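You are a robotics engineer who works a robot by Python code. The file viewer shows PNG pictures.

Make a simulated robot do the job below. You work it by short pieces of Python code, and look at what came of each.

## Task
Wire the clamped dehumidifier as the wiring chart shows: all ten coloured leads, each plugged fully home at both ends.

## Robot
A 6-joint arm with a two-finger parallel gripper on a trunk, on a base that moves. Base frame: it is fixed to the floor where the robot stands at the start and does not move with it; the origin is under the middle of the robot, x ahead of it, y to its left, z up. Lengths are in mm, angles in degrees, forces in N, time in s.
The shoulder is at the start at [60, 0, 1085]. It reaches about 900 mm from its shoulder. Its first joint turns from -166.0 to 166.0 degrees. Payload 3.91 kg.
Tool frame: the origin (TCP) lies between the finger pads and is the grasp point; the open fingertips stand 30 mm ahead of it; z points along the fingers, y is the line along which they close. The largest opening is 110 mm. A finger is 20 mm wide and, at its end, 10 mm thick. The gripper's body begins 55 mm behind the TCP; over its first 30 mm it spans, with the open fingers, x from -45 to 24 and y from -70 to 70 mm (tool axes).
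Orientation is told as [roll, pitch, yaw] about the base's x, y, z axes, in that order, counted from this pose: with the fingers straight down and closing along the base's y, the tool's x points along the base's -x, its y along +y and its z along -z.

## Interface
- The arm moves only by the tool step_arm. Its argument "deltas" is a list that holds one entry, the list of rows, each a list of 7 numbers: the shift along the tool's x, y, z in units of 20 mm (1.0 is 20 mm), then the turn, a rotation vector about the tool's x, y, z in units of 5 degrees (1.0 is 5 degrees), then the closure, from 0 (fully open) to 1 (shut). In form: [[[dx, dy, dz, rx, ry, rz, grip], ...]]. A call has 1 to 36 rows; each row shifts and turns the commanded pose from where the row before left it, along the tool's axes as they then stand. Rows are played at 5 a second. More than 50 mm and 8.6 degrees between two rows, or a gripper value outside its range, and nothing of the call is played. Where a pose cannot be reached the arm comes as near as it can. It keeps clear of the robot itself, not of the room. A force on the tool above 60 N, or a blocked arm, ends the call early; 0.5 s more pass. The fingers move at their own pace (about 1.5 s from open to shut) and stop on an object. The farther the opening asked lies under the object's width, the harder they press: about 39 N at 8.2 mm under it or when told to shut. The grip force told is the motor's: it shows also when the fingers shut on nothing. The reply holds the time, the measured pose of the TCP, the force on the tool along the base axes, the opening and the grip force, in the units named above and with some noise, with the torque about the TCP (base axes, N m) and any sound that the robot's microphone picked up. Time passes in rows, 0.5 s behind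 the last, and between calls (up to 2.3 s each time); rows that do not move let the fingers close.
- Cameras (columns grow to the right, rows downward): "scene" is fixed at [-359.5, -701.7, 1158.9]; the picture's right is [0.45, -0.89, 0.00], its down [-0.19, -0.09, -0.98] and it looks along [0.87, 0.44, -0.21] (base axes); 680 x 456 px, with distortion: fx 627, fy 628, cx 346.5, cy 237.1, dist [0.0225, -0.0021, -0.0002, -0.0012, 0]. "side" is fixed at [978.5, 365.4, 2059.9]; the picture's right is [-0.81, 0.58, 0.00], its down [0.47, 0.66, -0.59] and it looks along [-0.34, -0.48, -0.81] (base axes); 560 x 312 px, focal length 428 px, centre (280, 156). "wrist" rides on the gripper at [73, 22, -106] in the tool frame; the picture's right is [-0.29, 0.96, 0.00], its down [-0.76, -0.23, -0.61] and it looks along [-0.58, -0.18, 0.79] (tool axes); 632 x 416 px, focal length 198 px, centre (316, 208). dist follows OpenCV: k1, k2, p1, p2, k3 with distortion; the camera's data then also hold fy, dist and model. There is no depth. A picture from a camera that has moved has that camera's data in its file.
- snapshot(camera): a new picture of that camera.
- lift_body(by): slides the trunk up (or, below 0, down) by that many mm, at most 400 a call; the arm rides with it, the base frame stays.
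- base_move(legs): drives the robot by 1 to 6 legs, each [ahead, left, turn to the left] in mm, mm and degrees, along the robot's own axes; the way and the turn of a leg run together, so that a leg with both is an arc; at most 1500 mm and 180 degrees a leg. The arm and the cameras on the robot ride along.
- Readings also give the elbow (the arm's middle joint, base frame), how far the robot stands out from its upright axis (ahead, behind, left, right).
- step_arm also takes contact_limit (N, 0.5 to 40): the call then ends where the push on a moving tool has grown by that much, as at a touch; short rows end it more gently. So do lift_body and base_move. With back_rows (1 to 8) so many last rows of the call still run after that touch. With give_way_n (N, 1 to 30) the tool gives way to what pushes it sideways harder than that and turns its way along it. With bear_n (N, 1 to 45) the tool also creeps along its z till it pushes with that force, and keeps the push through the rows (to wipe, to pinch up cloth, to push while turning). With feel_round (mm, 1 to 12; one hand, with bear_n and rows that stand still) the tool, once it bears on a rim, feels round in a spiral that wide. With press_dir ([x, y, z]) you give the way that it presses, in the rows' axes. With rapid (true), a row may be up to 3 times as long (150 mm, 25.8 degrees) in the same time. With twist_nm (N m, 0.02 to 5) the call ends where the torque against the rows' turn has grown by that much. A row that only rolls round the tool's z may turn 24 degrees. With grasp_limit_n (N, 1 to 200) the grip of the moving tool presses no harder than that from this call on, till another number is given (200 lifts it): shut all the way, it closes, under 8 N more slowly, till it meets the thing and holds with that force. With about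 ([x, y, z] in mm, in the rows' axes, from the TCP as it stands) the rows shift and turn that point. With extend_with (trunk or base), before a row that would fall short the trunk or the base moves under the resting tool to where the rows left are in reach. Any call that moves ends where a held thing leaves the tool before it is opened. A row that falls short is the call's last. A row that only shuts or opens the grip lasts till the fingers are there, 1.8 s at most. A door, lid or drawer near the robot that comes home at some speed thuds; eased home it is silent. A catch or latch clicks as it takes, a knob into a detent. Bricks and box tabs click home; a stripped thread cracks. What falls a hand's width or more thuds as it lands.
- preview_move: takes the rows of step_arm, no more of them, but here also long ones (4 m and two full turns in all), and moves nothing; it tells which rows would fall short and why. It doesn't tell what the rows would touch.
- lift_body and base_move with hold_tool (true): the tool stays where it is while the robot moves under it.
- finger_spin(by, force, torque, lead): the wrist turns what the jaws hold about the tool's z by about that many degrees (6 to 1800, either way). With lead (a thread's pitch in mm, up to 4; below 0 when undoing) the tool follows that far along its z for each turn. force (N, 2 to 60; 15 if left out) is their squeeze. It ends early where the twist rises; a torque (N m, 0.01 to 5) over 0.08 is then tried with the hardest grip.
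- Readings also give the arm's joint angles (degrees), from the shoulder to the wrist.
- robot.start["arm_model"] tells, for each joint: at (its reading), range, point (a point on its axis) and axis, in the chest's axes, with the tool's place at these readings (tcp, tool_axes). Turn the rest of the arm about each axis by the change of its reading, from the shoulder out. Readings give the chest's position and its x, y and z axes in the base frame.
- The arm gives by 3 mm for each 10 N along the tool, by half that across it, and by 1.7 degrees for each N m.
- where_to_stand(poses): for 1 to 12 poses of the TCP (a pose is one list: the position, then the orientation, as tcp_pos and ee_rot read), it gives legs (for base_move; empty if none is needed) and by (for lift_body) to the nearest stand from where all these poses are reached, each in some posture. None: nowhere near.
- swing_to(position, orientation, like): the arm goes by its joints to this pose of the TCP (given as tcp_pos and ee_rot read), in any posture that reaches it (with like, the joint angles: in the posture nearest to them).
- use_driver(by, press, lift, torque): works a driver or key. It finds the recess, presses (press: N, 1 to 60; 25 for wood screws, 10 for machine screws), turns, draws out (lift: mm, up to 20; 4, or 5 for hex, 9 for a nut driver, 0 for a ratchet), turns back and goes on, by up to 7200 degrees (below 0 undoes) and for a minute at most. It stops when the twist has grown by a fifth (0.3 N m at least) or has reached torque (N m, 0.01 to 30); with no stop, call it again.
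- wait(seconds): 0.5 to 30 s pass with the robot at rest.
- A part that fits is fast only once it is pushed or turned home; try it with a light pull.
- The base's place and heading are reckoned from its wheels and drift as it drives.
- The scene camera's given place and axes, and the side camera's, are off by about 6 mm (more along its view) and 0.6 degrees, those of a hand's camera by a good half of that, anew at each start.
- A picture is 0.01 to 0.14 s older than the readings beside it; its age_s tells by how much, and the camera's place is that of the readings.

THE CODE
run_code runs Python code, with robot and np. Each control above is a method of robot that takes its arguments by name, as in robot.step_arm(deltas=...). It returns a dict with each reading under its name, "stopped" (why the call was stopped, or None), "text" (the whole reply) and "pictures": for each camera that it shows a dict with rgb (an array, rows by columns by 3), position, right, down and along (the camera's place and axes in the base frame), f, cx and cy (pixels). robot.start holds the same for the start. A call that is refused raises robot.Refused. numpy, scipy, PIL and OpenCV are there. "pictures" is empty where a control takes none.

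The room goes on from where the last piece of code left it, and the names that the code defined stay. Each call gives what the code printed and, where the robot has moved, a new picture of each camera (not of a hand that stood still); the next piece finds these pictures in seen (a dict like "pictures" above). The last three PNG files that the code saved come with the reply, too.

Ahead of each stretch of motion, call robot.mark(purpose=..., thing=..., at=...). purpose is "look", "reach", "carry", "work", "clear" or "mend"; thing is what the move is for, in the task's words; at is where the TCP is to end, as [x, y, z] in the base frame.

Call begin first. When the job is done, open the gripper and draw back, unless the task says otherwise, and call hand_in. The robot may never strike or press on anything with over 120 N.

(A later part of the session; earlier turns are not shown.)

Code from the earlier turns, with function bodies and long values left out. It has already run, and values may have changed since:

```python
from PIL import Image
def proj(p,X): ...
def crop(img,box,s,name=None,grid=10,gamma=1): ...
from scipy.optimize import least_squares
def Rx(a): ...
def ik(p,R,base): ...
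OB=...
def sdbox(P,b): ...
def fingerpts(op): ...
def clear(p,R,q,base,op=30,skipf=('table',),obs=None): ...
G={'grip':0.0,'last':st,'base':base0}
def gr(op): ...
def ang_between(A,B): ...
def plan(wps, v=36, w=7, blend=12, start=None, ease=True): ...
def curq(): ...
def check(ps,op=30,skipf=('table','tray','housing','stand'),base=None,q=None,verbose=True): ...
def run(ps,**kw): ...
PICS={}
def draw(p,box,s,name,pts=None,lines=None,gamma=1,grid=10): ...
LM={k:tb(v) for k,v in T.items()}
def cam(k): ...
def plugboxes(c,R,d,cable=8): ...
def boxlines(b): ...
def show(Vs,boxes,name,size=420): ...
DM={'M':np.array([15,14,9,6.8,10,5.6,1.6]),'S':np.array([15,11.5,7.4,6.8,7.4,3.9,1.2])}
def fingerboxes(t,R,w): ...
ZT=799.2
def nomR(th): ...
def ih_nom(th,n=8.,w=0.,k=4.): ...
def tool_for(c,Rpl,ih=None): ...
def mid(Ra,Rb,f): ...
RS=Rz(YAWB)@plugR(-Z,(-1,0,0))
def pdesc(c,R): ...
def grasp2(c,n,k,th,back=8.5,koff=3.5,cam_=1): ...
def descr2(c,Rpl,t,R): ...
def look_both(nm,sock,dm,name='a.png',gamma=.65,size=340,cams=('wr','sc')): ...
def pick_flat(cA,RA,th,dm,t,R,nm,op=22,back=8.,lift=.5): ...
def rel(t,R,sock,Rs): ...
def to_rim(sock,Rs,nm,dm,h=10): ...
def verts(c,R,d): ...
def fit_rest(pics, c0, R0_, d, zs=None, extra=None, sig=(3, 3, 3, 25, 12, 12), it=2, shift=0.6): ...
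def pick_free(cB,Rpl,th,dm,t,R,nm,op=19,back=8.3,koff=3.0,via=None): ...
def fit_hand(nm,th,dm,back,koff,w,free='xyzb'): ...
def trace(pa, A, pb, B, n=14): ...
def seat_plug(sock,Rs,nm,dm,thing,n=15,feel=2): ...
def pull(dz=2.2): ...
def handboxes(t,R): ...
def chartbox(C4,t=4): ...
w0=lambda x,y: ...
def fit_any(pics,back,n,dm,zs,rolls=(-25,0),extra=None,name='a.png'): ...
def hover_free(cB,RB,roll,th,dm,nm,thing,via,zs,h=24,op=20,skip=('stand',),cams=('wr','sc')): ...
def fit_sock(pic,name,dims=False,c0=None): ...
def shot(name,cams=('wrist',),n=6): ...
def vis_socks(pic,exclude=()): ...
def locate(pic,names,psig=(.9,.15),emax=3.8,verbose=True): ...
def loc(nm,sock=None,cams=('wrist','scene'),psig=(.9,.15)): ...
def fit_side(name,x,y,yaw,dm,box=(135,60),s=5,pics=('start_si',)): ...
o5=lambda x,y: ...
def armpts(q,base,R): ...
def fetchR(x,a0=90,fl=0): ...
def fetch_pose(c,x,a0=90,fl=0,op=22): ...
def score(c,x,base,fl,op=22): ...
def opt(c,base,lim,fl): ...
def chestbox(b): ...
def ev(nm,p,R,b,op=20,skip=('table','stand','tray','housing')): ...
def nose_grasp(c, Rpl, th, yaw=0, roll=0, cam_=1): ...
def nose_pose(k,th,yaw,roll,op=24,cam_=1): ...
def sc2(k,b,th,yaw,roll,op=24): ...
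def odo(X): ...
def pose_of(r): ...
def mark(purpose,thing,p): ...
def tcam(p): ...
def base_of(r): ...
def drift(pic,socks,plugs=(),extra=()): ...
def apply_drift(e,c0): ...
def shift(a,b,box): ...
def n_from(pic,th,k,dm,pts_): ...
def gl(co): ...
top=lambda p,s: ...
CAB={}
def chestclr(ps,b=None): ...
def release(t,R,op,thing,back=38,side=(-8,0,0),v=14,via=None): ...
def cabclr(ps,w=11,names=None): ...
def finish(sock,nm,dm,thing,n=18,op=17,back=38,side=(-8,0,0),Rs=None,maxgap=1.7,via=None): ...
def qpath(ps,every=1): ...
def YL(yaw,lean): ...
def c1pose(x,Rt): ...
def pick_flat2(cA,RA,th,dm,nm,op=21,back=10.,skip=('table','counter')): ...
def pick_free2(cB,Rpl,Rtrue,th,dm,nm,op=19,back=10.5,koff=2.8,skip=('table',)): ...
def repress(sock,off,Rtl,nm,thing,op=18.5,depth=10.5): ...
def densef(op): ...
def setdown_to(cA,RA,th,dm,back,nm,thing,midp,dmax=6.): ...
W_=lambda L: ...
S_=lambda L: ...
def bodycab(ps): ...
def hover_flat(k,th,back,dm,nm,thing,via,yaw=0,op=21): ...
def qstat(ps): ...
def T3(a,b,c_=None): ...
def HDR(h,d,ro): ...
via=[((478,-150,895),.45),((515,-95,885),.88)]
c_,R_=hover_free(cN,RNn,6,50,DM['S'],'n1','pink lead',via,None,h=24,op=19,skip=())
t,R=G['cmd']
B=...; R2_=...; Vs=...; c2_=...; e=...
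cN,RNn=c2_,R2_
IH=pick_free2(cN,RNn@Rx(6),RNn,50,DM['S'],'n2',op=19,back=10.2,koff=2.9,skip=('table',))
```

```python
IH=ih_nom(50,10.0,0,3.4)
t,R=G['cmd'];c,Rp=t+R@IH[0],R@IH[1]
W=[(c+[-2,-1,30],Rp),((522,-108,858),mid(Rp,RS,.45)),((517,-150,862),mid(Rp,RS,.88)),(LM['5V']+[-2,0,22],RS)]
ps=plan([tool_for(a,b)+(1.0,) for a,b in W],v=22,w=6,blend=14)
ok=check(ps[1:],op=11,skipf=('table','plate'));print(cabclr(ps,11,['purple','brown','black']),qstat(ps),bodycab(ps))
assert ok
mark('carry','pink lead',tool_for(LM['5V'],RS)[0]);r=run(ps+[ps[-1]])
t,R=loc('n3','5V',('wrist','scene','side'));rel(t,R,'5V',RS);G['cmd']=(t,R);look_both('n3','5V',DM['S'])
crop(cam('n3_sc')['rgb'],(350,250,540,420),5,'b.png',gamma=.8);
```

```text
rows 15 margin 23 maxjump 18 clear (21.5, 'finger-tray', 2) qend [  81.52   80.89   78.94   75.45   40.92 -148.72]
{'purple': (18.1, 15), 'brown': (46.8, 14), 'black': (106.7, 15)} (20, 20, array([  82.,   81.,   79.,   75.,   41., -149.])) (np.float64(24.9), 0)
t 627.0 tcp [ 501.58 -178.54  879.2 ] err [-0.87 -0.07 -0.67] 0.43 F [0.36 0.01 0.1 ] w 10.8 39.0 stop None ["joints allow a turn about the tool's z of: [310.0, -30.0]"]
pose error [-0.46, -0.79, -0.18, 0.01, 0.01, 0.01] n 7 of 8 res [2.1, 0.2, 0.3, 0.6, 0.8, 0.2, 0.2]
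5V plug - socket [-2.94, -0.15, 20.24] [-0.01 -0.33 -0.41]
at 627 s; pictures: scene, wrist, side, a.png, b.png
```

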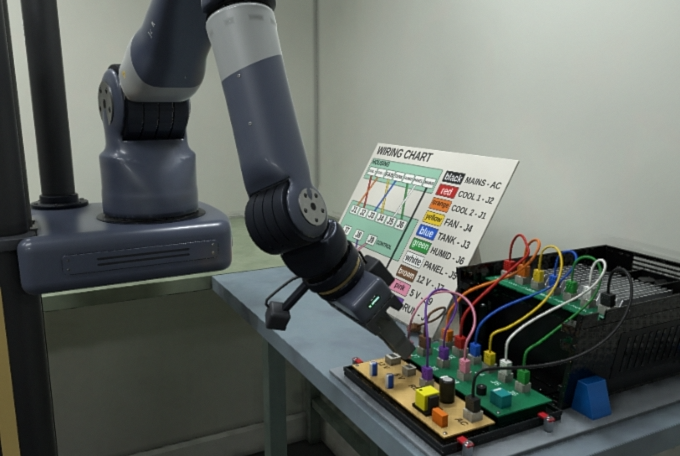

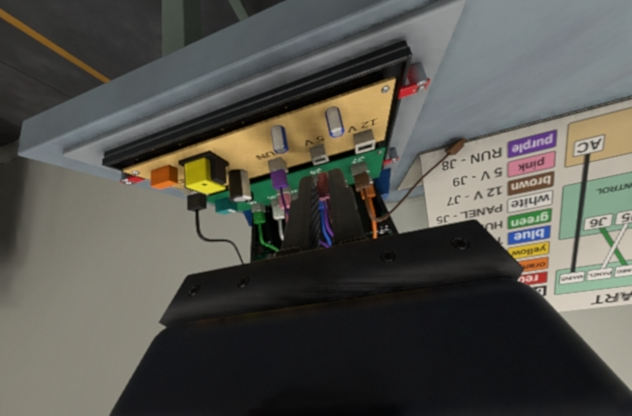

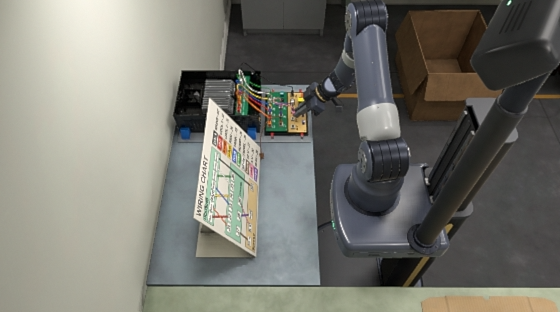

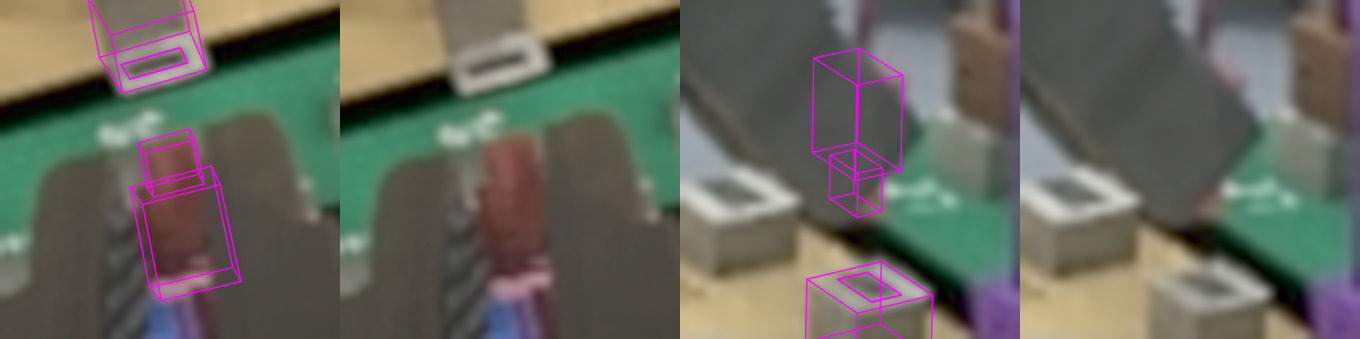

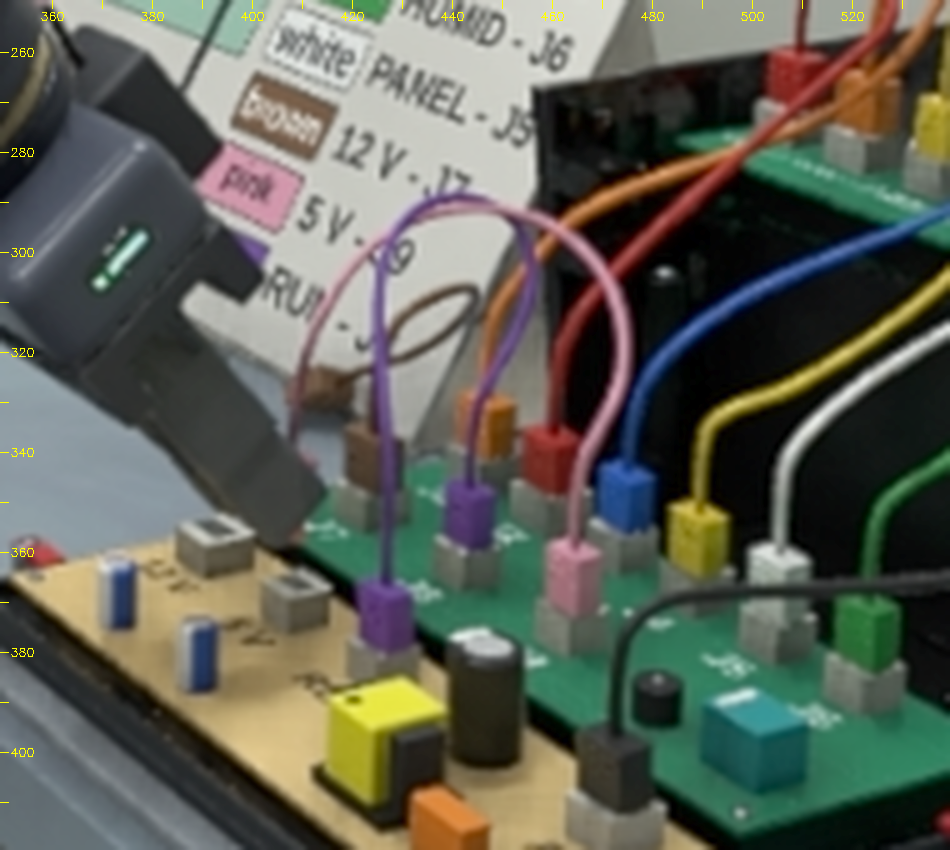

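```python
IH=ih_nom(50,10.1,0,2.9)
r=to_rim('5V',RS,'n4',DM['S'],h=10)
```

```text
t 628.0 tcp [ 505.18 -179.78  870.5 ] err [ 1.22 -1.31  2.53] 0.48 F [ 0.24  0.17 -1.4 ] w 10.8 38.7 stop None ["joints allow a turn about the tool's z of: [310.0, -20.0]"]
pose error [-0.25, -0.1, 0.37, 0.04, 0.02, -0.0] n 6 of 7 res [2.1, 0.2, 0.2, 0.7, 0.1, 0.1]
5V plug - socket [-0.45, -0.12, 11.81] [0.42 0.2  0.1 ]
at 628 s; pictures: scene, wrist, side, a.png
```

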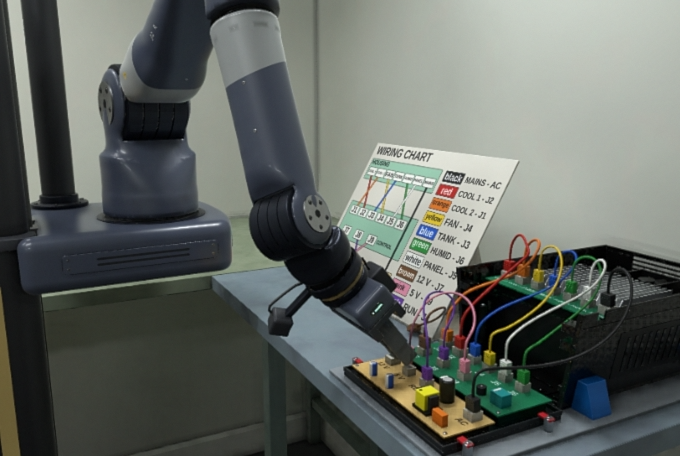

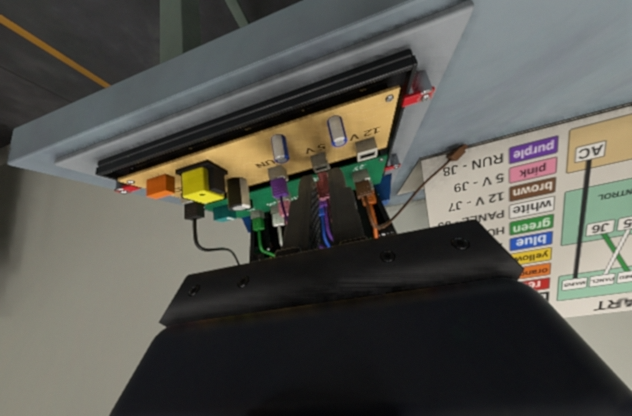

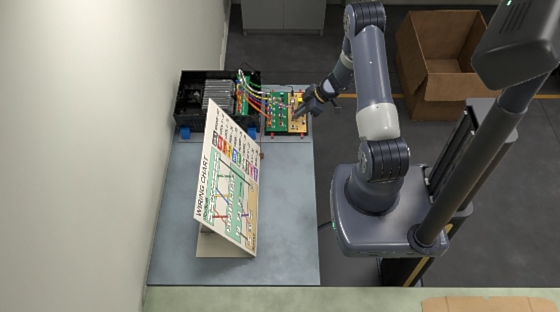

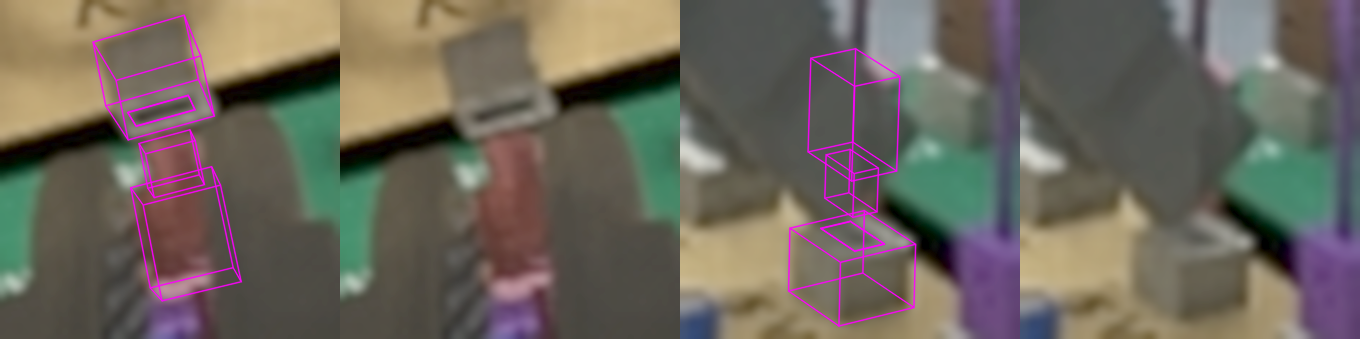

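```python
ok=finish('5V','n5',DM['S'],'pink lead',n=18,op=17,back=40,side=(-8,0,0));print(ok)
crop(cam(('n5r' if 'n5r_sc' in PICS else 'n5')+'_sc')['rgb'],(350,260,520,420),6,'c.png',gamma=.8);
```

```text
t 629.4 tcp [ 505.62 -178.85  866.5 ] err [ 1.66 -0.38  2.53] 0.32 F [-1.95  0.33  0.3 ] w 10.8 39.4 stop stopped in row 5: the force on the tool changed by as much as was asked; the commanded pose now lies on the row's line, as far along as the tool got ["joints allow a turn about the tool's z of: [310.0, -20.0]", "stopped in row 5: the force on the tool changed by as much as was asked; the commanded pose now lies on the row's line, as far along as the tool got"]
t 633.2 tcp [ 501.43 -179.02  854.4 ] err [ -4.18  -0.17 -12.1 ] 5.81 F [-0.99 -1.2   3.1 ] w 10.8 39.1 stop stopped in row 3: it sank and bears again, or is held from two sides; the commanded pose is now the measured one ['mean force: [-1.28, 0.76, 8.67]', "joints allow a turn about the tool's z of: [320.0, -20.0]", 'the tool went since the first touch: [-2.3, 1.3, -8.1]', 'heard: snap', 'stopped in row 3: it sank and bears again, or is held from two sides; the commanded pose is now the measured one']
pose error [0.0, -0.1, 0.7, 0.01, -0.01, -0.01] n 2 of 2 res [0.1, 0.1]
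5V plug - socket [0.23, 0.41, -0.21] [-0.45 -5.8   0.26]
t 634.4 tcp [ 501.61 -179.26  854.8 ] err [ 0.   -1.29 -2.6 ] 0.53 F [-0.77  1.42 -4.9 ] w 10.8 38.9 stop None ['mean force: [0.69, 1.37, -4.78]', "joints allow a turn about the tool's z of: [320.0, -20.0]"]
pull force [0.69, 1.37, -4.78]
t 635.1 tcp [ 501.36 -178.58  856.  ] err [-0.24 -0.6   0.2 ] 0.21 F [0.6  0.19 0.3 ] w 17.0 0.0 stop None ["joints allow a turn about the tool's z of: [320.0, -20.0]"]
t 637.6 tcp [ 465.5  -178.32  884.7 ] err [ 0.57 -0.62  1.02] 0.25 F [-0.48 -0.71 -0.2 ] w 17.0 0.0 stop None ["joints allow a turn about the tool's z of: [320.0, -20.0]"]
pose error [-0.11, 0.36, -1.24, 0.03, 0.05, 0.01] n 8 of 9 res [0.6, 0.3, 0.4, 0.3, 0.2, 0.2, 0.1, 0.3]
seat 0.0 0.25
True
at 638 s; pictures: scene, wrist, side, b.png, c.png
```

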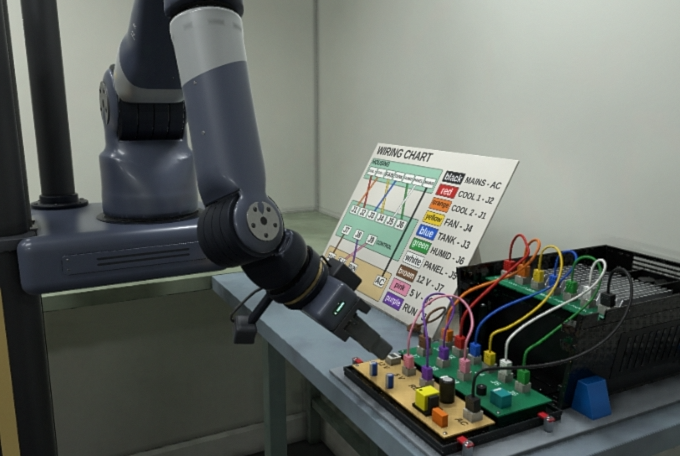

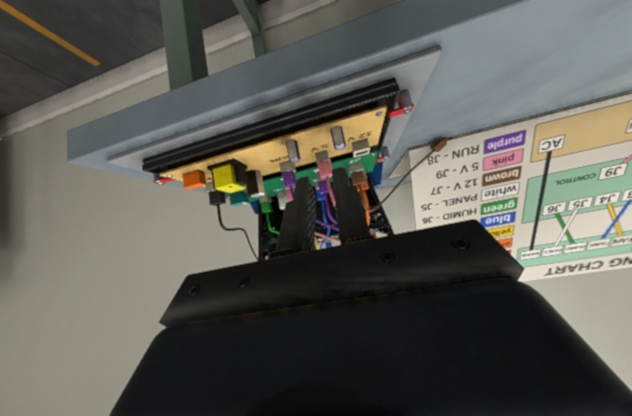

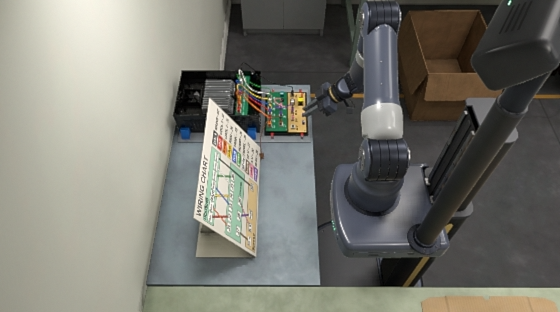

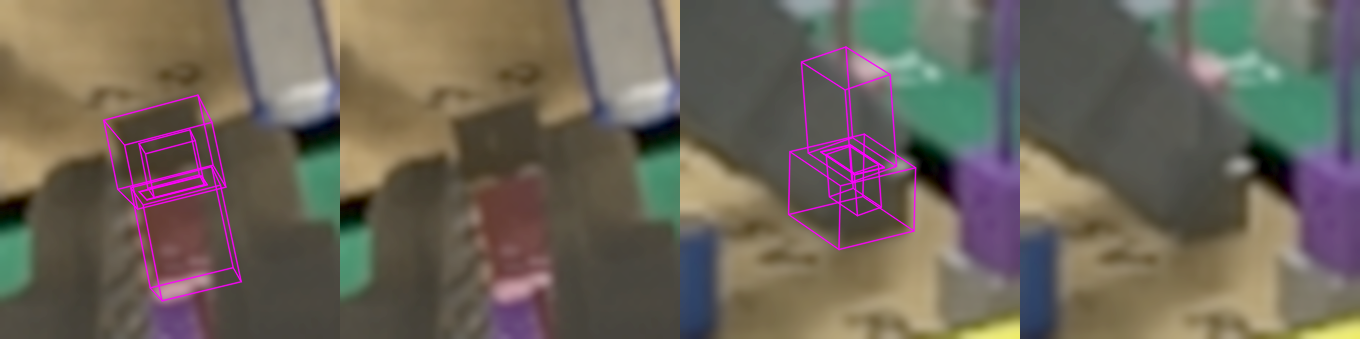

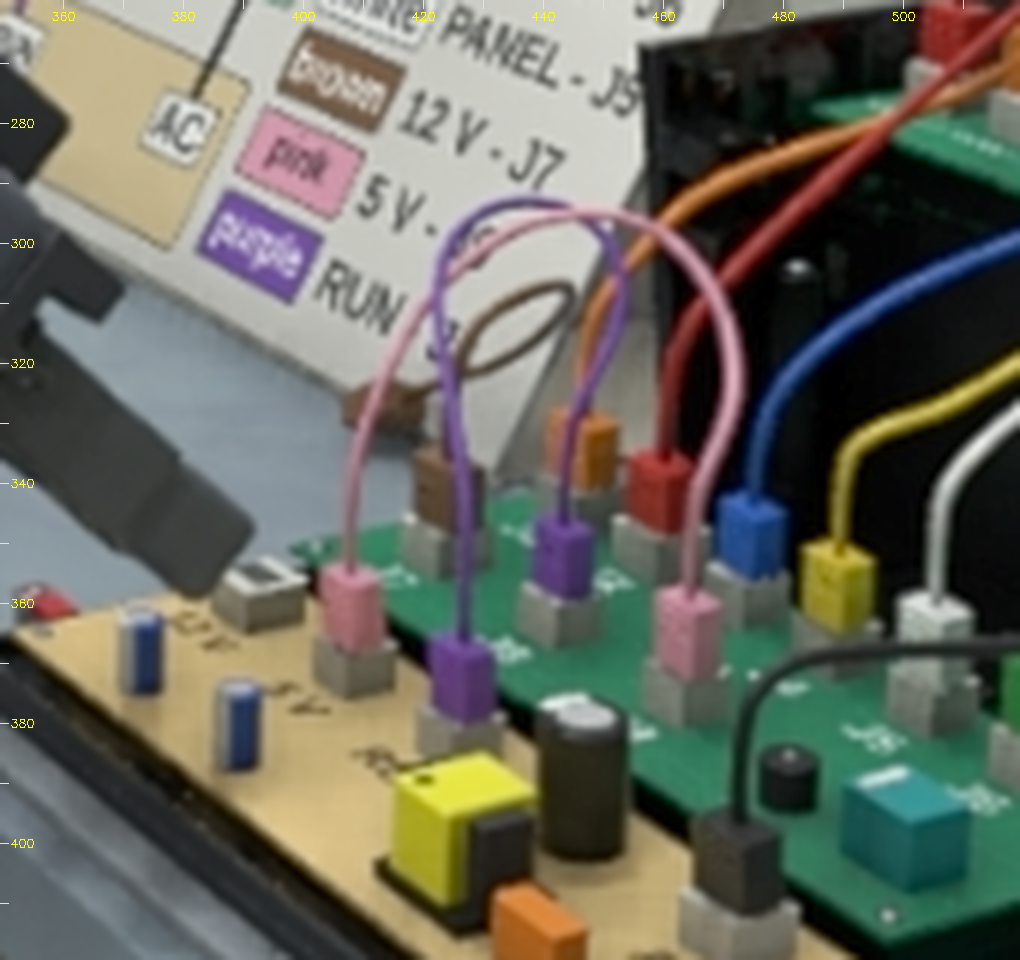

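```python
print(OB['chart'],OB['stand'])
cb0=np.array([640,-22,806.]);outs=[]
for ro in(-25,0,20):
    c_,R_,e,Vs,B=fit_rest(['n1_wr','k0_wr','n2_wr','k3r_wr','n3_wr','k3r_sc'],cb0,HDR(95,32,ro),DM['M'],ZT,None,sig=(4,4,3,25,12,12),it=3,shift=1.2);pdesc(c_,R_);print(e);outs.append((e,c_,R_,Vs,B))
e,cW,RW,Vs,B=min(outs,key=lambda o:o[0]);show(Vs,B[:2],'a.png',230)
ch=np.array([LM['chartBR'],LM['chartBL'],LM['chartTL'],LM['chartTR'],LM['chartBR']])
def dl(P,n=20): return np.vstack([np.linspace(a,b,n) for a,b in zip(P[:-1],P[1:])])
ims=[draw(cam('n2_wr'),(420,90,520,230),6,None,lines=[dl(ch[:2]),dl(np.array([ch[0],ch[0]+(ch[3]-ch[0])*.3]))]+[l for b in plugboxes(cW,RW,DM['M'])[:2] for l in boxlines(b)],gamma=.8),crop(cam('n2_wr')['rgb'],(420,90,520,230),6,gamma=.8)]
Image.fromarray(np.hstack(ims)).save('b.png')
```

```text
(array([726.6 , 146.38, 932.84]), array([151.36, 210.55,   2.  ]), array([[ 0.5 ,  0.01, -0.87],
       [-0.  ,  1.  ,  0.01],
       [ 0.87, -0.  ,  0.5 ]])) (array([744. , 146. , 801.5]), array([ 94. , 209. ,   2.5]), array([[1., 0., 0.],
       [0., 1., 0.],
       [0., 0., 1.]]))
shoulder [639.8, -18.53, 805.32] heading 110.8 dip 18.2 roll -16.0 k [-0.36, 0.18, 0.91]
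2.3893046737626373
shoulder [638.98, -20.25, 804.91] heading 104.1 dip 26.6 roll -4.0 k [-0.18, 0.42, 0.89]
2.277125354171728
shoulder [639.28, -20.27, 807.06] heading 97.9 dip 29.8 roll 43.6 k [0.63, 0.45, 0.63]
2.0816844108090846
at 638 s; pictures: a.png, b.png
```

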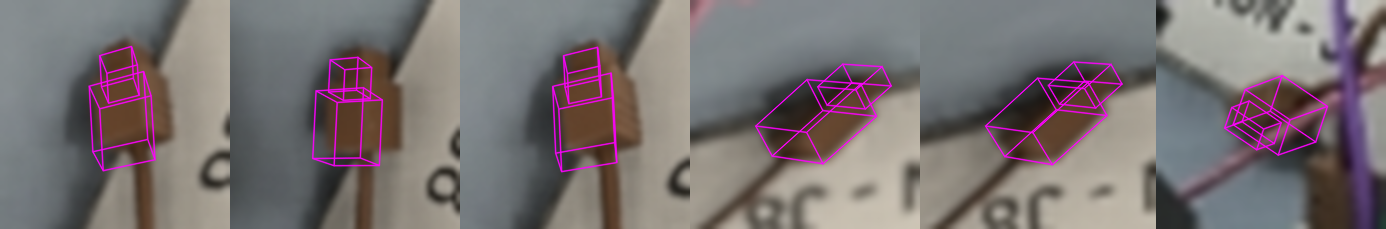

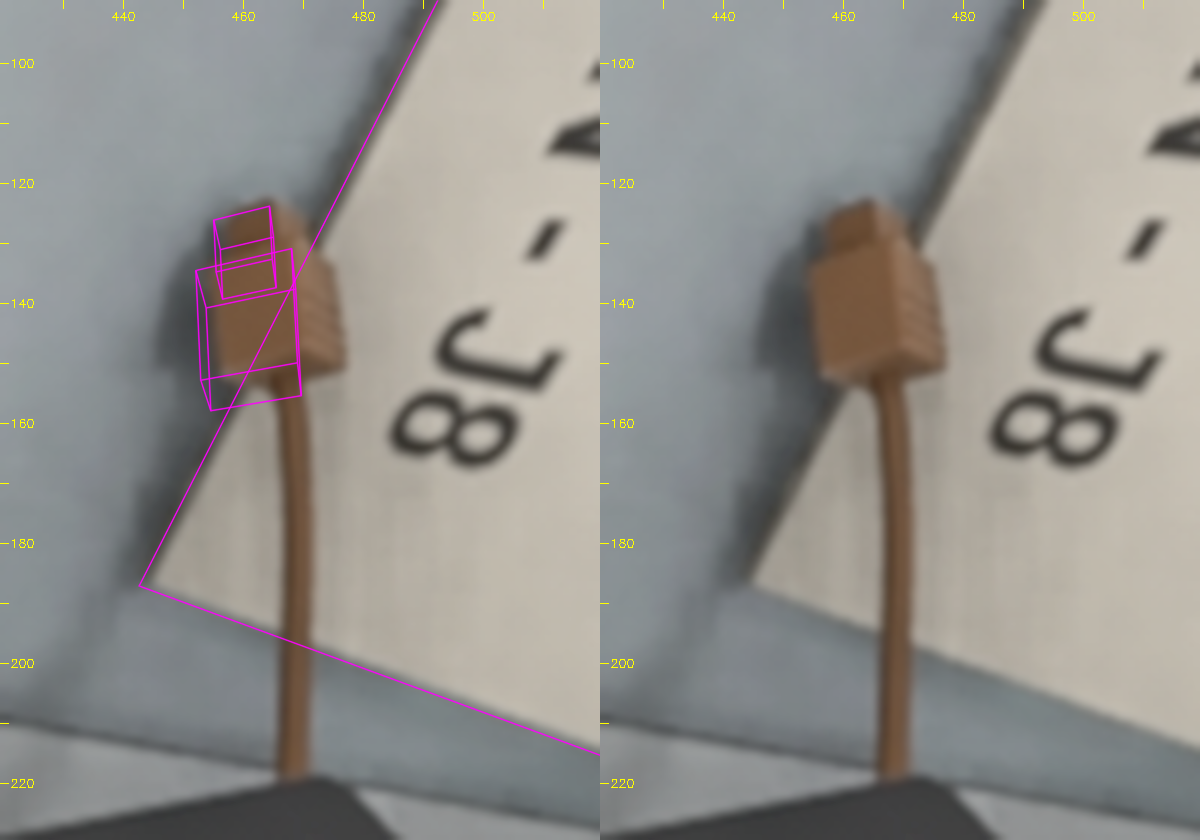

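```python
dM=DM['M'];L_,W_,H_=dM[:3]
def cp(c,R,a,b,k): return c+R@np.array([a,b*W_/2,k*H_/2])
Rt_=HDR(95,25,30);print(Rt_)
s_=1 if Rt_[0,1]<0 else -1   # side towards -u
ob=[('n2_wr',(0,s_,-1),(454.0,132.8)),('n2_wr',(-L_,s_,-1),(456.2,151.5)),('n2_wr',(0,s_,1),(467,130)),('n2_wr',(-L_,s_,1),(469.2,148.2)),('n2_wr',(0,-s_,1),(475.2,133.7)),('n2_wr',(-L_,-s_,1),(477,150.8)),('k3r_wr',(-L_,0,0),(463,148.3)),('k0_wr',(-L_,0,0),(399.5,196))]
def f(x):
    R=HDR(*x[3:]);return np.concatenate([proj(cam(k),[cp(x[:3],R,*a)])[0]-q for k,a,q in ob])
s=least_squares(f,[642,-20,807,95,25,30]);print(s.x,s.fun)
c_,R_,e,Vs,B=fit_rest(['n1_wr','k0_wr','n2_wr','k3r_wr','n3_wr','k3r_sc'],s.x[:3],HDR(*s.x[3:]),dM,None,None,sig=(3,3,3,15,10,10),it=3,shift=1.0);pdesc(c_,R_);print(e,verts(c_,R_,dM)[:,2].min(),sdbox(verts(c_,R_,dM),OB['chart']).min());show(Vs,B[:2],'a.png',230);cW,RW=c_,R_
```

```text
[[-0.08 -0.88  0.47]
 [ 0.9   0.14  0.41]
 [-0.42  0.45  0.78]]
[642.06 -17.86 806.33 101.04  29.61  27.66] [-0.72  1.21 -1.36  0.53  1.06 -1.17  0.63 -0.39  0.2  -0.53  0.13  0.44 -0.75  0.41 -0.2  -0.58]
shoulder [642.59, -17.36, 804.0] heading 101.0 dip 29.3 roll 27.0 k [0.36, 0.52, 0.78]
2.1589333242281477 796.3405233610347 -1.6553962215821127
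at 638 s; pictures: a.png
```

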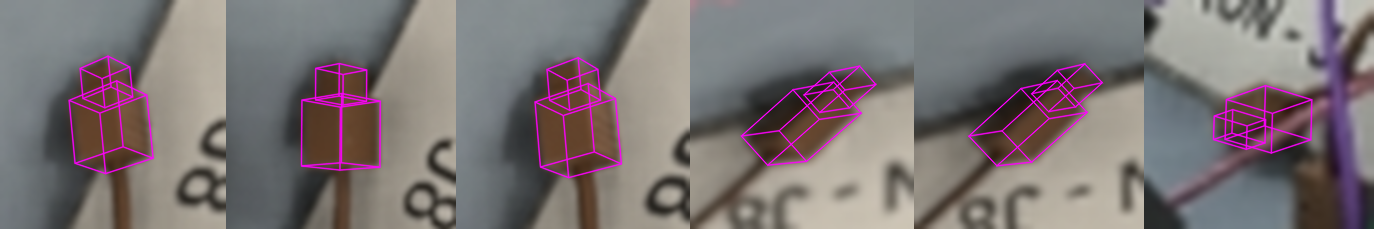

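```python
rows=[]
for ro,(ob2) in ((45,[('n2_wr',(0,s_,-1),(454.0,132.8)),('n2_wr',(-L_,s_,-1),(456.2,151.5)),('n2_wr',(0,s_,1),(467,130)),('n2_wr',(-L_,s_,1),(469.2,148.2)),('n2_wr',(0,-s_,1),(475.2,133.7)),('n2_wr',(-L_,-s_,1),(477,150.8))]),
  (-50,[('n2_wr',(0,s_,1),(454.0,132.8)),('n2_wr',(-L_,s_,1),(456.2,151.5)),('n2_wr',(0,-s_,1),(467,130)),('n2_wr',(-L_,-s_,1),(469.2,148.2)),('n2_wr',(0,-s_,-1),(475.2,133.7)),('n2_wr',(-L_,-s_,-1),(477,150.8))])):
    ob=ob2+[('k3r_wr',(-L_,0,0),(463,148.3)),('k0_wr',(-L_,0,0),(399.5,196))]
    s=least_squares(f,[642,-20,807,95,25,ro]);print(s.x,np.abs(s.fun).mean())
    c_,R_,e,Vs,B=fit_rest(['k0_wr','n2_wr','k3r_wr','k3r_sc'],s.x[:3],HDR(*s.x[3:]),dM,ZT,None,sig=(3,3,3,8,10,10),it=3,shift=1.0);pdesc(c_,R_);print(e,verts(c_,R_,dM)[:,2].min(),sdbox(verts(c_,R_,dM),OB['chart']).min());rows.append(show(Vs,B[:2],None,330));outs.append((c_,R_))
rows.append(np.hstack([crop(v.p['rgb'],v.box,330/(v.box[3]-v.box[1]),grid=0,gamma=.7)[:329] for v in Vs]))
w=min(r.shape[1] for r in rows);Image.fromarray(np.vstack([r[:,:w] for r in rows])).save('a.png')
```

```text
[642.06 -17.86 806.33 101.04  29.61  27.66] 0.6441918072824695
shoulder [641.99, -18.26, 805.88] heading 100.6 dip 28.6 roll 26.0 k [0.35, 0.5, 0.79]
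2.2253353065727977 798.3225199878058 -0.11381313133920012
[643.73 -17.46 805.03  98.12  25.07 -83.8 ] 1.7978782960067843
shoulder [642.34, -17.93, 806.0] heading 101.1 dip 17.9 roll -80.8 k [-0.98, -0.14, 0.15]
2.5566510706320225 798.6750259372478 -0.57275169178439
at 638 s; pictures: a.png
```

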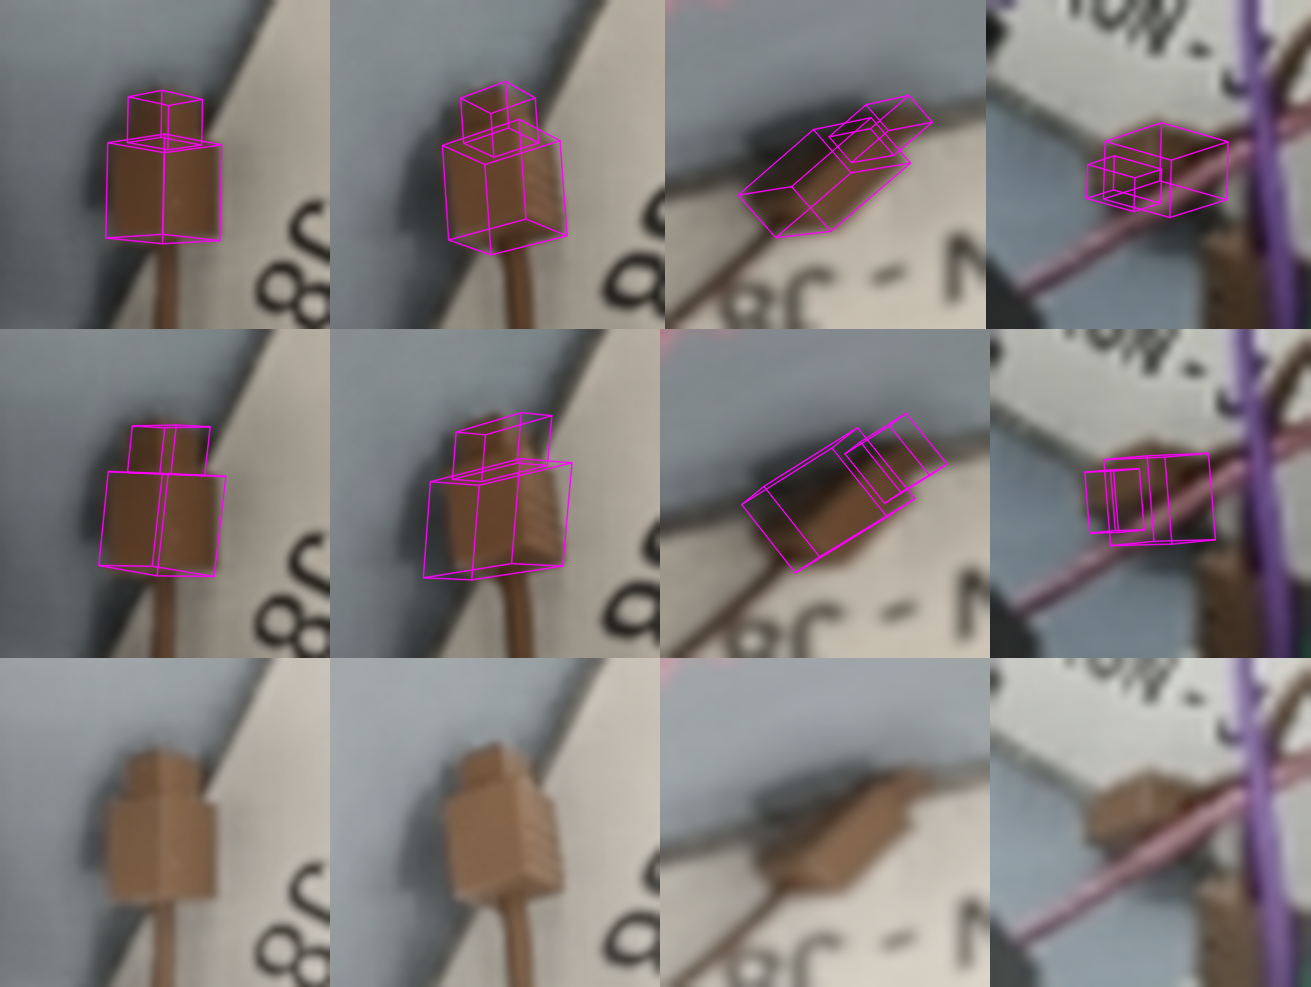

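```python
cW,RW=outs[-2]
ims=[crop(cam('n3_wr')['rgb'],(350,130,480,240),5,gamma=.65),crop(cam('n1_wr')['rgb'],(400,110,510,235),4.4,gamma=.7)]
Image.fromarray(np.hstack([i[:548] for i in ims])).save('a.png')
crop(cam('k3r_sc')['rgb'],(395,290,475,360),12,'b.png',gamma=.7)
crop(cam('n5r_si')['rgb'],(250,100,295,165),14,'c.png',gamma=.7);
```

```text
at 638 s; pictures: a.png, b.png, c.png
```

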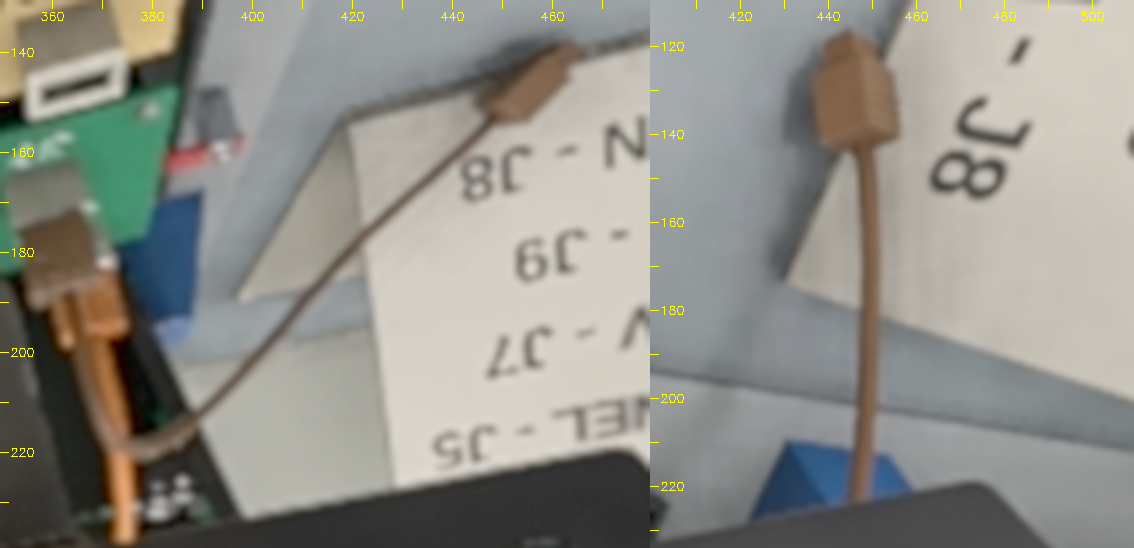

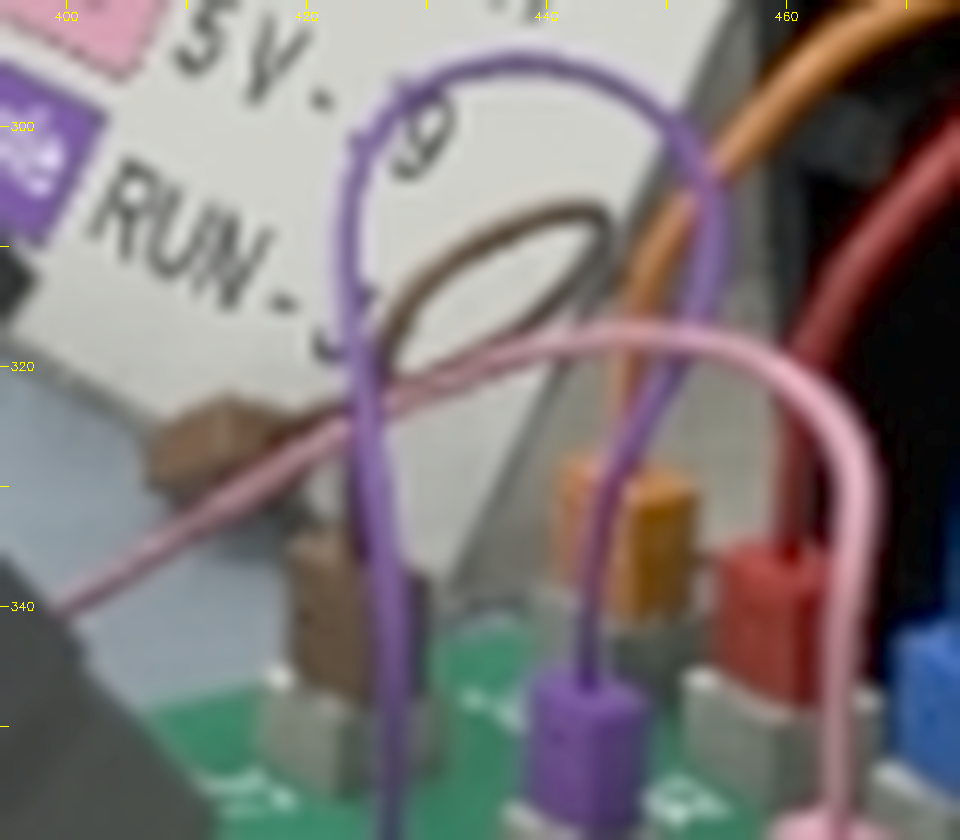

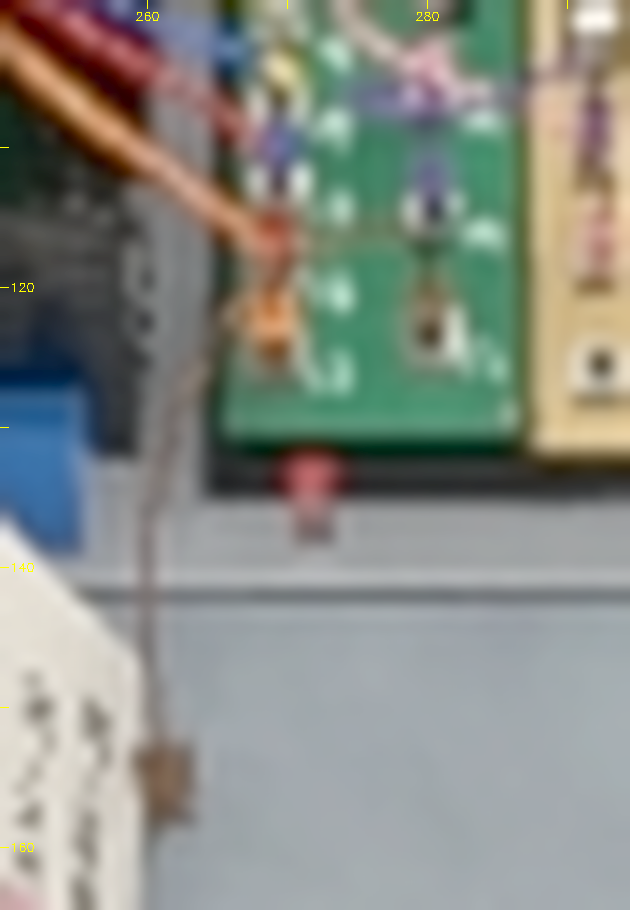

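```python
A=[(448,152),(434,165),(421,178),(408,193),(396,207),(387,216),(379,220),(372,218),(367,208),(364,196),(363,187)]
Pa,La=trace(cam('n3_wr'),A[:4],cam('n1_wr'),[(447,143),(448.7,160),(449.3,180),(448.7,200),(446.7,222)],8);print(Pa.round(0))
Pb,Lb=trace(cam('n3_wr'),A,cam('n5r_si'),[(260.6,152),(260,145),(260,137),(261.8,129),(265,122),(270,117.5),(276,116),(279.5,117),(280,121)],16);print(Pb.round(0),Lb)
Pc,Lc=trace(cam('n3_wr'),A,cam('k3r_sc'),[(418,326),(427,322.5),(436,318),(442,313),(444.7,309),(443,307),(437,308),(430,313),(425.5,322),(424.5,335)],16);print(Pc.round(0),Lc)
print(cW-RW[:,0]*L_)
```

```text
[[644. -31. 813.]
 [645. -39. 818.]
 [647. -48. 824.]
 [647. -57. 829.]
 [647. -65. 835.]
 [646. -73. 840.]
 [645. -82. 846.]
 [643. -89. 853.]]
[[ 643.  -32.  814.]
 [ 645.  -44.  821.]
 [ 646.  -55.  828.]
 [ 647.  -66.  835.]
 [ 646.  -76.  842.]
 [ 644.  -86.  850.]
 [ 641.  -97.  858.]
 [ 637. -106.  866.]
 [ 632. -116.  873.]
 [ 624. -125.  879.]
 [ 615. -133.  882.]
 [ 604. -141.  882.]
 [ 592. -145.  880.]
 [ 581. -148.  875.]
 [ 573. -148.  865.]
 [ 574. -147.  852.]] 196.16209756330048
[[ 645.  -31.  814.]
 [ 642.  -42.  820.]
 [ 645.  -53.  827.]
 [ 647.  -64.  834.]
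 [ 647.  -75.  842.]
 [ 645.  -85.  849.]
 [ 642.  -96.  857.]
 [ 637. -105.  865.]
 [ 629. -114.  871.]
 [ 620. -121.  877.]
 [ 610. -130.  881.]
 [ 600. -138.  884.]
 [ 588. -143.  883.]
 [ 577. -147.  878.]
 [ 572. -148.  866.]
 [ 573. -147.  853.]] 198.83679400439976
[644.36 -30.86 812.86]
at 638 s; pictures: none, as the robot has not moved
```

```python
CAB['brown']=Pb
sc,wr=cam('n5r_sc'),cam('n5r_wr')
CAB['pink']=np.array([[528,-178.6,846],[530,-179,870],[538,-183,893],[555,-195,908],[575,-212,908],[585,-228,893],[578,-232,872],[573,-231,852.]])
def strR(phi,psi,yaw):
    z=np.array([np.tan(np.radians(phi)),-np.tan(np.radians(psi)),-1]);z/=np.linalg.norm(z)
    h=np.array([np.cos(np.radians(yaw)),np.sin(np.radians(yaw)),0]);x=h-z*(h@z);x/=np.linalg.norm(x);return np.stack([x,np.cross(z,x),z],1)
def cabat(v): 
    Q=Pb[:10][::-1];return np.array([np.interp(v,Q[:,1],Q[:,0]),v,np.interp(v,Q[:,1],Q[:,2])])
res=[];op=20
for v in(-76,-80,-84):
  for phi in(10,15,20,25,30):
    for psi in(0,10,20):
      for yaw in(85,95):
        Rr=strR(phi,psi,yaw);sy=np.sign(Rr[0,1]);pt=cabat(v)+(13-30)*Rr[:,2]-sy*Rr[:,1]*3.5
        q=min(ik(pt,Rr,G['base']),key=lambda a:np.abs(a-np.array([59,81,76,17,35,-13])).max())
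        cl=clear(pt,Rr,q,G['base'],op,(),{k:OB[k] for k in OB if k not in('tray','plate')})
        res.append((round(cl[0],1),cl[1],v,phi,psi,yaw,round(q[4]),cabclr([(pt,Rr,gr(op))],op,['brown','orange'])))
for x in sorted(res,key=lambda a:-a[0])[:14]: print(x)
```

```text
(np.float64(11.7), 'finger-chart', -84, 30, 10, 95, -26, {'brown': (6.7, 0), 'orange': (48.0, 0)})
(np.float64(11.6), 'finger-chart', -84, 25, 10, 95, -19, {'brown': (7.1, 0), 'orange': (47.7, 0)})
(np.float64(11.5), 'finger-chart', -80, 30, 20, 85, -36, {'brown': (5.2, 0), 'orange': (57.2, 0)})
(np.float64(11.2), 'finger-chart', -80, 25, 20, 85, -29, {'brown': (5.6, 0), 'orange': (56.8, 0)})
(np.float64(11.1), 'finger-chart', -80, 20, 20, 85, -22, {'brown': (6.0, 0), 'orange': (56.4, 0)})
(np.float64(11.0), 'finger-chart', -80, 15, 20, 85, -16, {'brown': (6.4, 0), 'orange': (55.8, 0)})
(np.float64(11.0), 'body-hwallL', -84, 20, 10, 95, -11, {'brown': (7.3, 0), 'orange': (47.4, 0)})
(np.float64(11.0), 'finger-hwallL', -84, 25, 20, 95, -28, {'brown': (7.1, 0), 'orange': (48.4, 0)})
(np.float64(10.9), 'finger-chart', -80, 10, 20, 85, -12, {'brown': (6.9, 0), 'orange': (55.1, 0)})
(np.float64(10.9), 'finger-hwallL', -84, 20, 20, 95, -21, {'brown': (7.2, 0), 'orange': (47.7, 0)})
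(np.float64(10.8), 'finger-hwallL', -84, 10, 20, 95, -11, {'brown': (6.1, 0), 'orange': (46.2, 0)})
(np.float64(10.8), 'finger-hwallL', -84, 15, 20, 95, -15, {'brown': (6.7, 0), 'orange': (47.0, 0)})
(np.float64(10.7), 'body-hwallL', -84, 30, 10, 85, -26, {'brown': (5.5, 0), 'orange': (51.3, 0)})
(np.float64(10.6), 'body-hwallL', -84, 20, 10, 85, -11, {'brown': (6.5, 0), 'orange': (51.2, 0)})
at 638 s; pictures: none, as the robot has not moved
```

```python
def ikp(p,R,qr=np.array([65,75,76,70,30,-70])):
    c=[a for a in ik(p,R,G['base']) if a[4]>0]
    return min(c,key=lambda a:np.abs(a[:3]-qr[:3]).max()) if c else None
res=[];op=20
for v in(-72,-76,-80,-84):
  for phi in(25,30,35,40,45):
    for psi in(-10,-5,0,5,10):
      for yaw in(85,95,105):
        Rr=strR(phi,psi,yaw);sy=np.sign(Rr[0,1]);pt=cabat(v)+(14-30)*Rr[:,2]-sy*Rr[:,1]*3
        q=ikp(pt,Rr)
        if q is None or q[4]<17: continue
        cl=clear(pt,Rr,q,G['base'],op,(),{k:OB[k] for k in OB if k not in('tray','plate')})
        res.append((round(cl[0],1),cl[1],v,phi,psi,yaw,q.round(0).tolist(),cabclr([(pt,Rr,gr(op))],op,['brown','orange'])))
for ph in (25,30,35,40,45):
  for x in sorted([r for r in res if r[3]==ph],key=lambda a:-a[0])[:3]: print(x)
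print(curq())
```

```text
(np.float64(11.4), 'finger-chart', -84, 25, 10, 95, [49.0, 79.0, 92.0, 139.0, 18.0, -99.0], {'brown': (7.6, 0), 'orange': (47.7, 0)})
(np.float64(10.2), 'body-hwallL', -84, 25, 10, 85, [49.0, 79.0, 92.0, 139.0, 19.0, -90.0], {'brown': (6.5, 0), 'orange': (51.3, 0)})
(np.float64(9.7), 'finger-chart', -80, 25, 10, 85, [48.0, 79.0, 92.0, 142.0, 19.0, -92.0], {'brown': (6.2, 0), 'orange': (55.7, 0)})
(np.float64(11.4), 'finger-hwallL', -84, 30, 10, 95, [51.0, 80.0, 94.0, 139.0, 26.0, -101.0], {'brown': (7.2, 0), 'orange': (47.9, 0)})
(np.float64(10.2), 'body-hwallL', -84, 30, 10, 85, [51.0, 80.0, 94.0, 140.0, 26.0, -93.0], {'brown': (6.0, 0), 'orange': (51.3, 0)})
(np.float64(10.1), 'body-hwallL', -84, 30, 5, 95, [53.0, 80.0, 90.0, 121.0, 24.0, -85.0], {'brown': (7.2, 0), 'orange': (46.7, 0)})
(np.float64(11.3), 'finger-hwallL', -84, 35, 10, 95, [53.0, 82.0, 95.0, 138.0, 33.0, -102.0], {'brown': (6.7, 0), 'orange': (48.2, 0)})
(np.float64(10.9), 'finger-hwallL', -84, 35, 10, 85, [53.0, 82.0, 95.0, 139.0, 34.0, -94.0], {'brown': (5.5, 0), 'orange': (51.3, 0)})
(np.float64(10.8), 'finger-chart', -84, 35, 5, 95, [55.0, 81.0, 92.0, 125.0, 31.0, -90.0], {'brown': (6.6, 0), 'orange': (47.0, 0)})
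(np.float64(8.3), 'arm-table', -84, 40, 5, 95, [57.0, 83.0, 93.0, 126.0, 38.0, -94.0], {'brown': (6.1, 0), 'orange': (47.3, 0)})
(np.float64(8.3), 'arm-table', -84, 40, 5, 105, [57.0, 83.0, 93.0, 126.0, 38.0, -101.0], {'brown': (7.2, 0), 'orange': (43.6, 0)})
(np.float64(8.2), 'arm-table', -84, 40, 5, 85, [57.0, 83.0, 93.0, 126.0, 38.0, -86.0], {'brown': (4.5, 0), 'orange': (49.9, 0)})
(np.float64(-1.7), 'arm-table', -84, 45, 10, 105, [58.0, 86.0, 96.0, 134.0, 47.0, -110.0], {'brown': (6.7, 0), 'orange': (45.6, 0)})
(np.float64(-1.8), 'arm-table', -84, 45, 5, 85, [59.0, 85.0, 94.0, 126.0, 44.0, -89.0], {'brown': (3.9, 0), 'orange': (49.7, 0)})
(np.float64(-1.8), 'arm-table', -84, 45, 5, 95, [59.0, 85.0, 93.0, 125.0, 44.0, -96.0], {'brown': (5.5, 0), 'orange': (47.5, 0)})
[  89.2   61.2   96.6   71.5   49.2 -150.7]
at 638 s; pictures: none, as the robot has not moved
```

```python
op=20;g=gr(op)
Rs0=strR(30,7,93);sy=np.sign(Rs0[0,1]);pS=cabat(-84)+(14-30)*Rs0[:,2]-sy*Rs0[:,1]*3;pH=pS-31*Rs0[:,2]
t,R=G['cmd']
ps1=plan([(np.array([478,-135,900.]),mid(R,Rs0,.3),g),(np.array([545,-82,908.]),mid(R,Rs0,.85),g),(pH,Rs0,g)],v=28,w=7,blend=15)
print(pS,pH,check(ps1,op=op,skipf=()),qstat(ps1),cabclr(ps1,op,['brown','pink','purple','orange']),bodycab(ps1))
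ps2=[(pH+(pS-pH)*f,Rs0,g) for f in(.15,.4,.65,.85,.96,1)]
tip=lambda x,Rr:(np.array(x,float)-30*Rr[:,2],Rr,g)
ps3=plan([tip((626,-73,833),strR(25,0,100)),tip((603,-61,832),strR(18,-6,110)),tip((580,-54,832),strR(12,-9,118))],v=12,w=4,blend=8,start=(pS,Rs0))
al=ps1+ps2+ps3;print(qstat(al),len(ps3))
q=curq()
for i,(p_,R_,_) in enumerate(al):
    q=min(ik(p_,R_,G['base']),key=lambda a:np.abs(a-q).max())
    if i>=len(ps1)-3: c=clear(p_,R_,q,G['base'],op,());print(i,p_.round(0),q.round(0),round(c[0],1),c[1],bodycab([al[i]])[0])
```

```text
rows 16 margin 16 maxjump 21 clear (16.2, 'finger-hwallL', 15) qend [ 53.91  75.33  97.34 128.74  25.46 -91.71]
[634.24 -82.44 860.74] [618.83 -79.17 887.44] True (25, 21, array([ 54.,  75.,  97., 129.,  25., -92.])) {'brown': (11.2, 15), 'pink': (33.9, 2), 'purple': (38.8, 0), 'orange': (47.5, 14)} (np.float64(46.4), 15)
(19, 21, array([ 55.,  77.,  87.,  43.,  22., -33.])) 11
13 [593. -80. 895.] [  58.   74.  102.  131.   29. -103.] 24.2 finger-hwallL 56.2
14 [611. -79. 890.] [ 55.  75.  99. 130.  27. -95.] 16.8 finger-hwallL 48.1
15 [619. -79. 887.] [ 54.  75.  97. 129.  25. -92.] 16.2 finger-hwallL 46.4
16 [621. -80. 883.] [ 54.  76.  97. 129.  25. -92.] 15.7 finger-hwallL 43.9
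17 [625. -80. 877.] [ 53.  77.  95. 129.  25. -91.] 14.9 finger-hwallL 40.7
18 [629. -81. 870.] [ 53.  78.  94. 129.  25. -91.] 14.1 finger-hwallL 38.1
19 [632. -82. 865.] [ 53.  79.  93. 129.  25. -90.] 12.7 finger-chart 36.0
20 [634. -82. 862.] [ 52.  80.  92. 129.  25. -90.] 11.6 finger-chart 35.2
21 [634. -82. 861.] [ 52.  80.  92. 129.  25. -90.] 11.3 finger-chart 34.9
22 [632. -81. 861.] [ 53.  80.  92. 126.  24. -89.] 10.7 finger-chart 35.2
23 [627. -79. 861.] [ 53.  79.  92. 120.  23. -85.] 11.7 finger-chart 35.8
24 [619. -76. 860.] [ 54.  79.  91. 111.  21. -79.] 12.1 finger-clampL1 37.1
25 [612. -73. 860.] [ 54.  78.  91. 101.  20. -72.] 13.4 finger-clampL1 37.8
26 [606. -70. 860.] [ 54.  78.  90.  90.  19. -64.] 15.4 arm-tray 38.2
27 [601. -67. 860.] [ 55.  78.  89.  79.  19. -57.] 15.5 arm-tray 38.9
28 [595. -65. 860.] [ 55.  77.  88.  68.  20. -49.] 15.9 arm-tray 39.8
29 [588. -63. 861.] [ 55.  77.  88.  59.  20. -43.] 16.7 arm-tray 40.9
30 [581. -61. 861.] [ 55.  77.  87.  50.  21. -38.] 17.6 arm-tray 42.2
31 [576. -59. 861.] [ 55.  77.  87.  45.  22. -34.] 18.3 arm-tray 43.3
32 [574. -59. 861.] [ 55.  77.  87.  43.  22. -33.] 18.6 arm-tray 43.9
at 638 s; pictures: none, as the robot has not moved
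```

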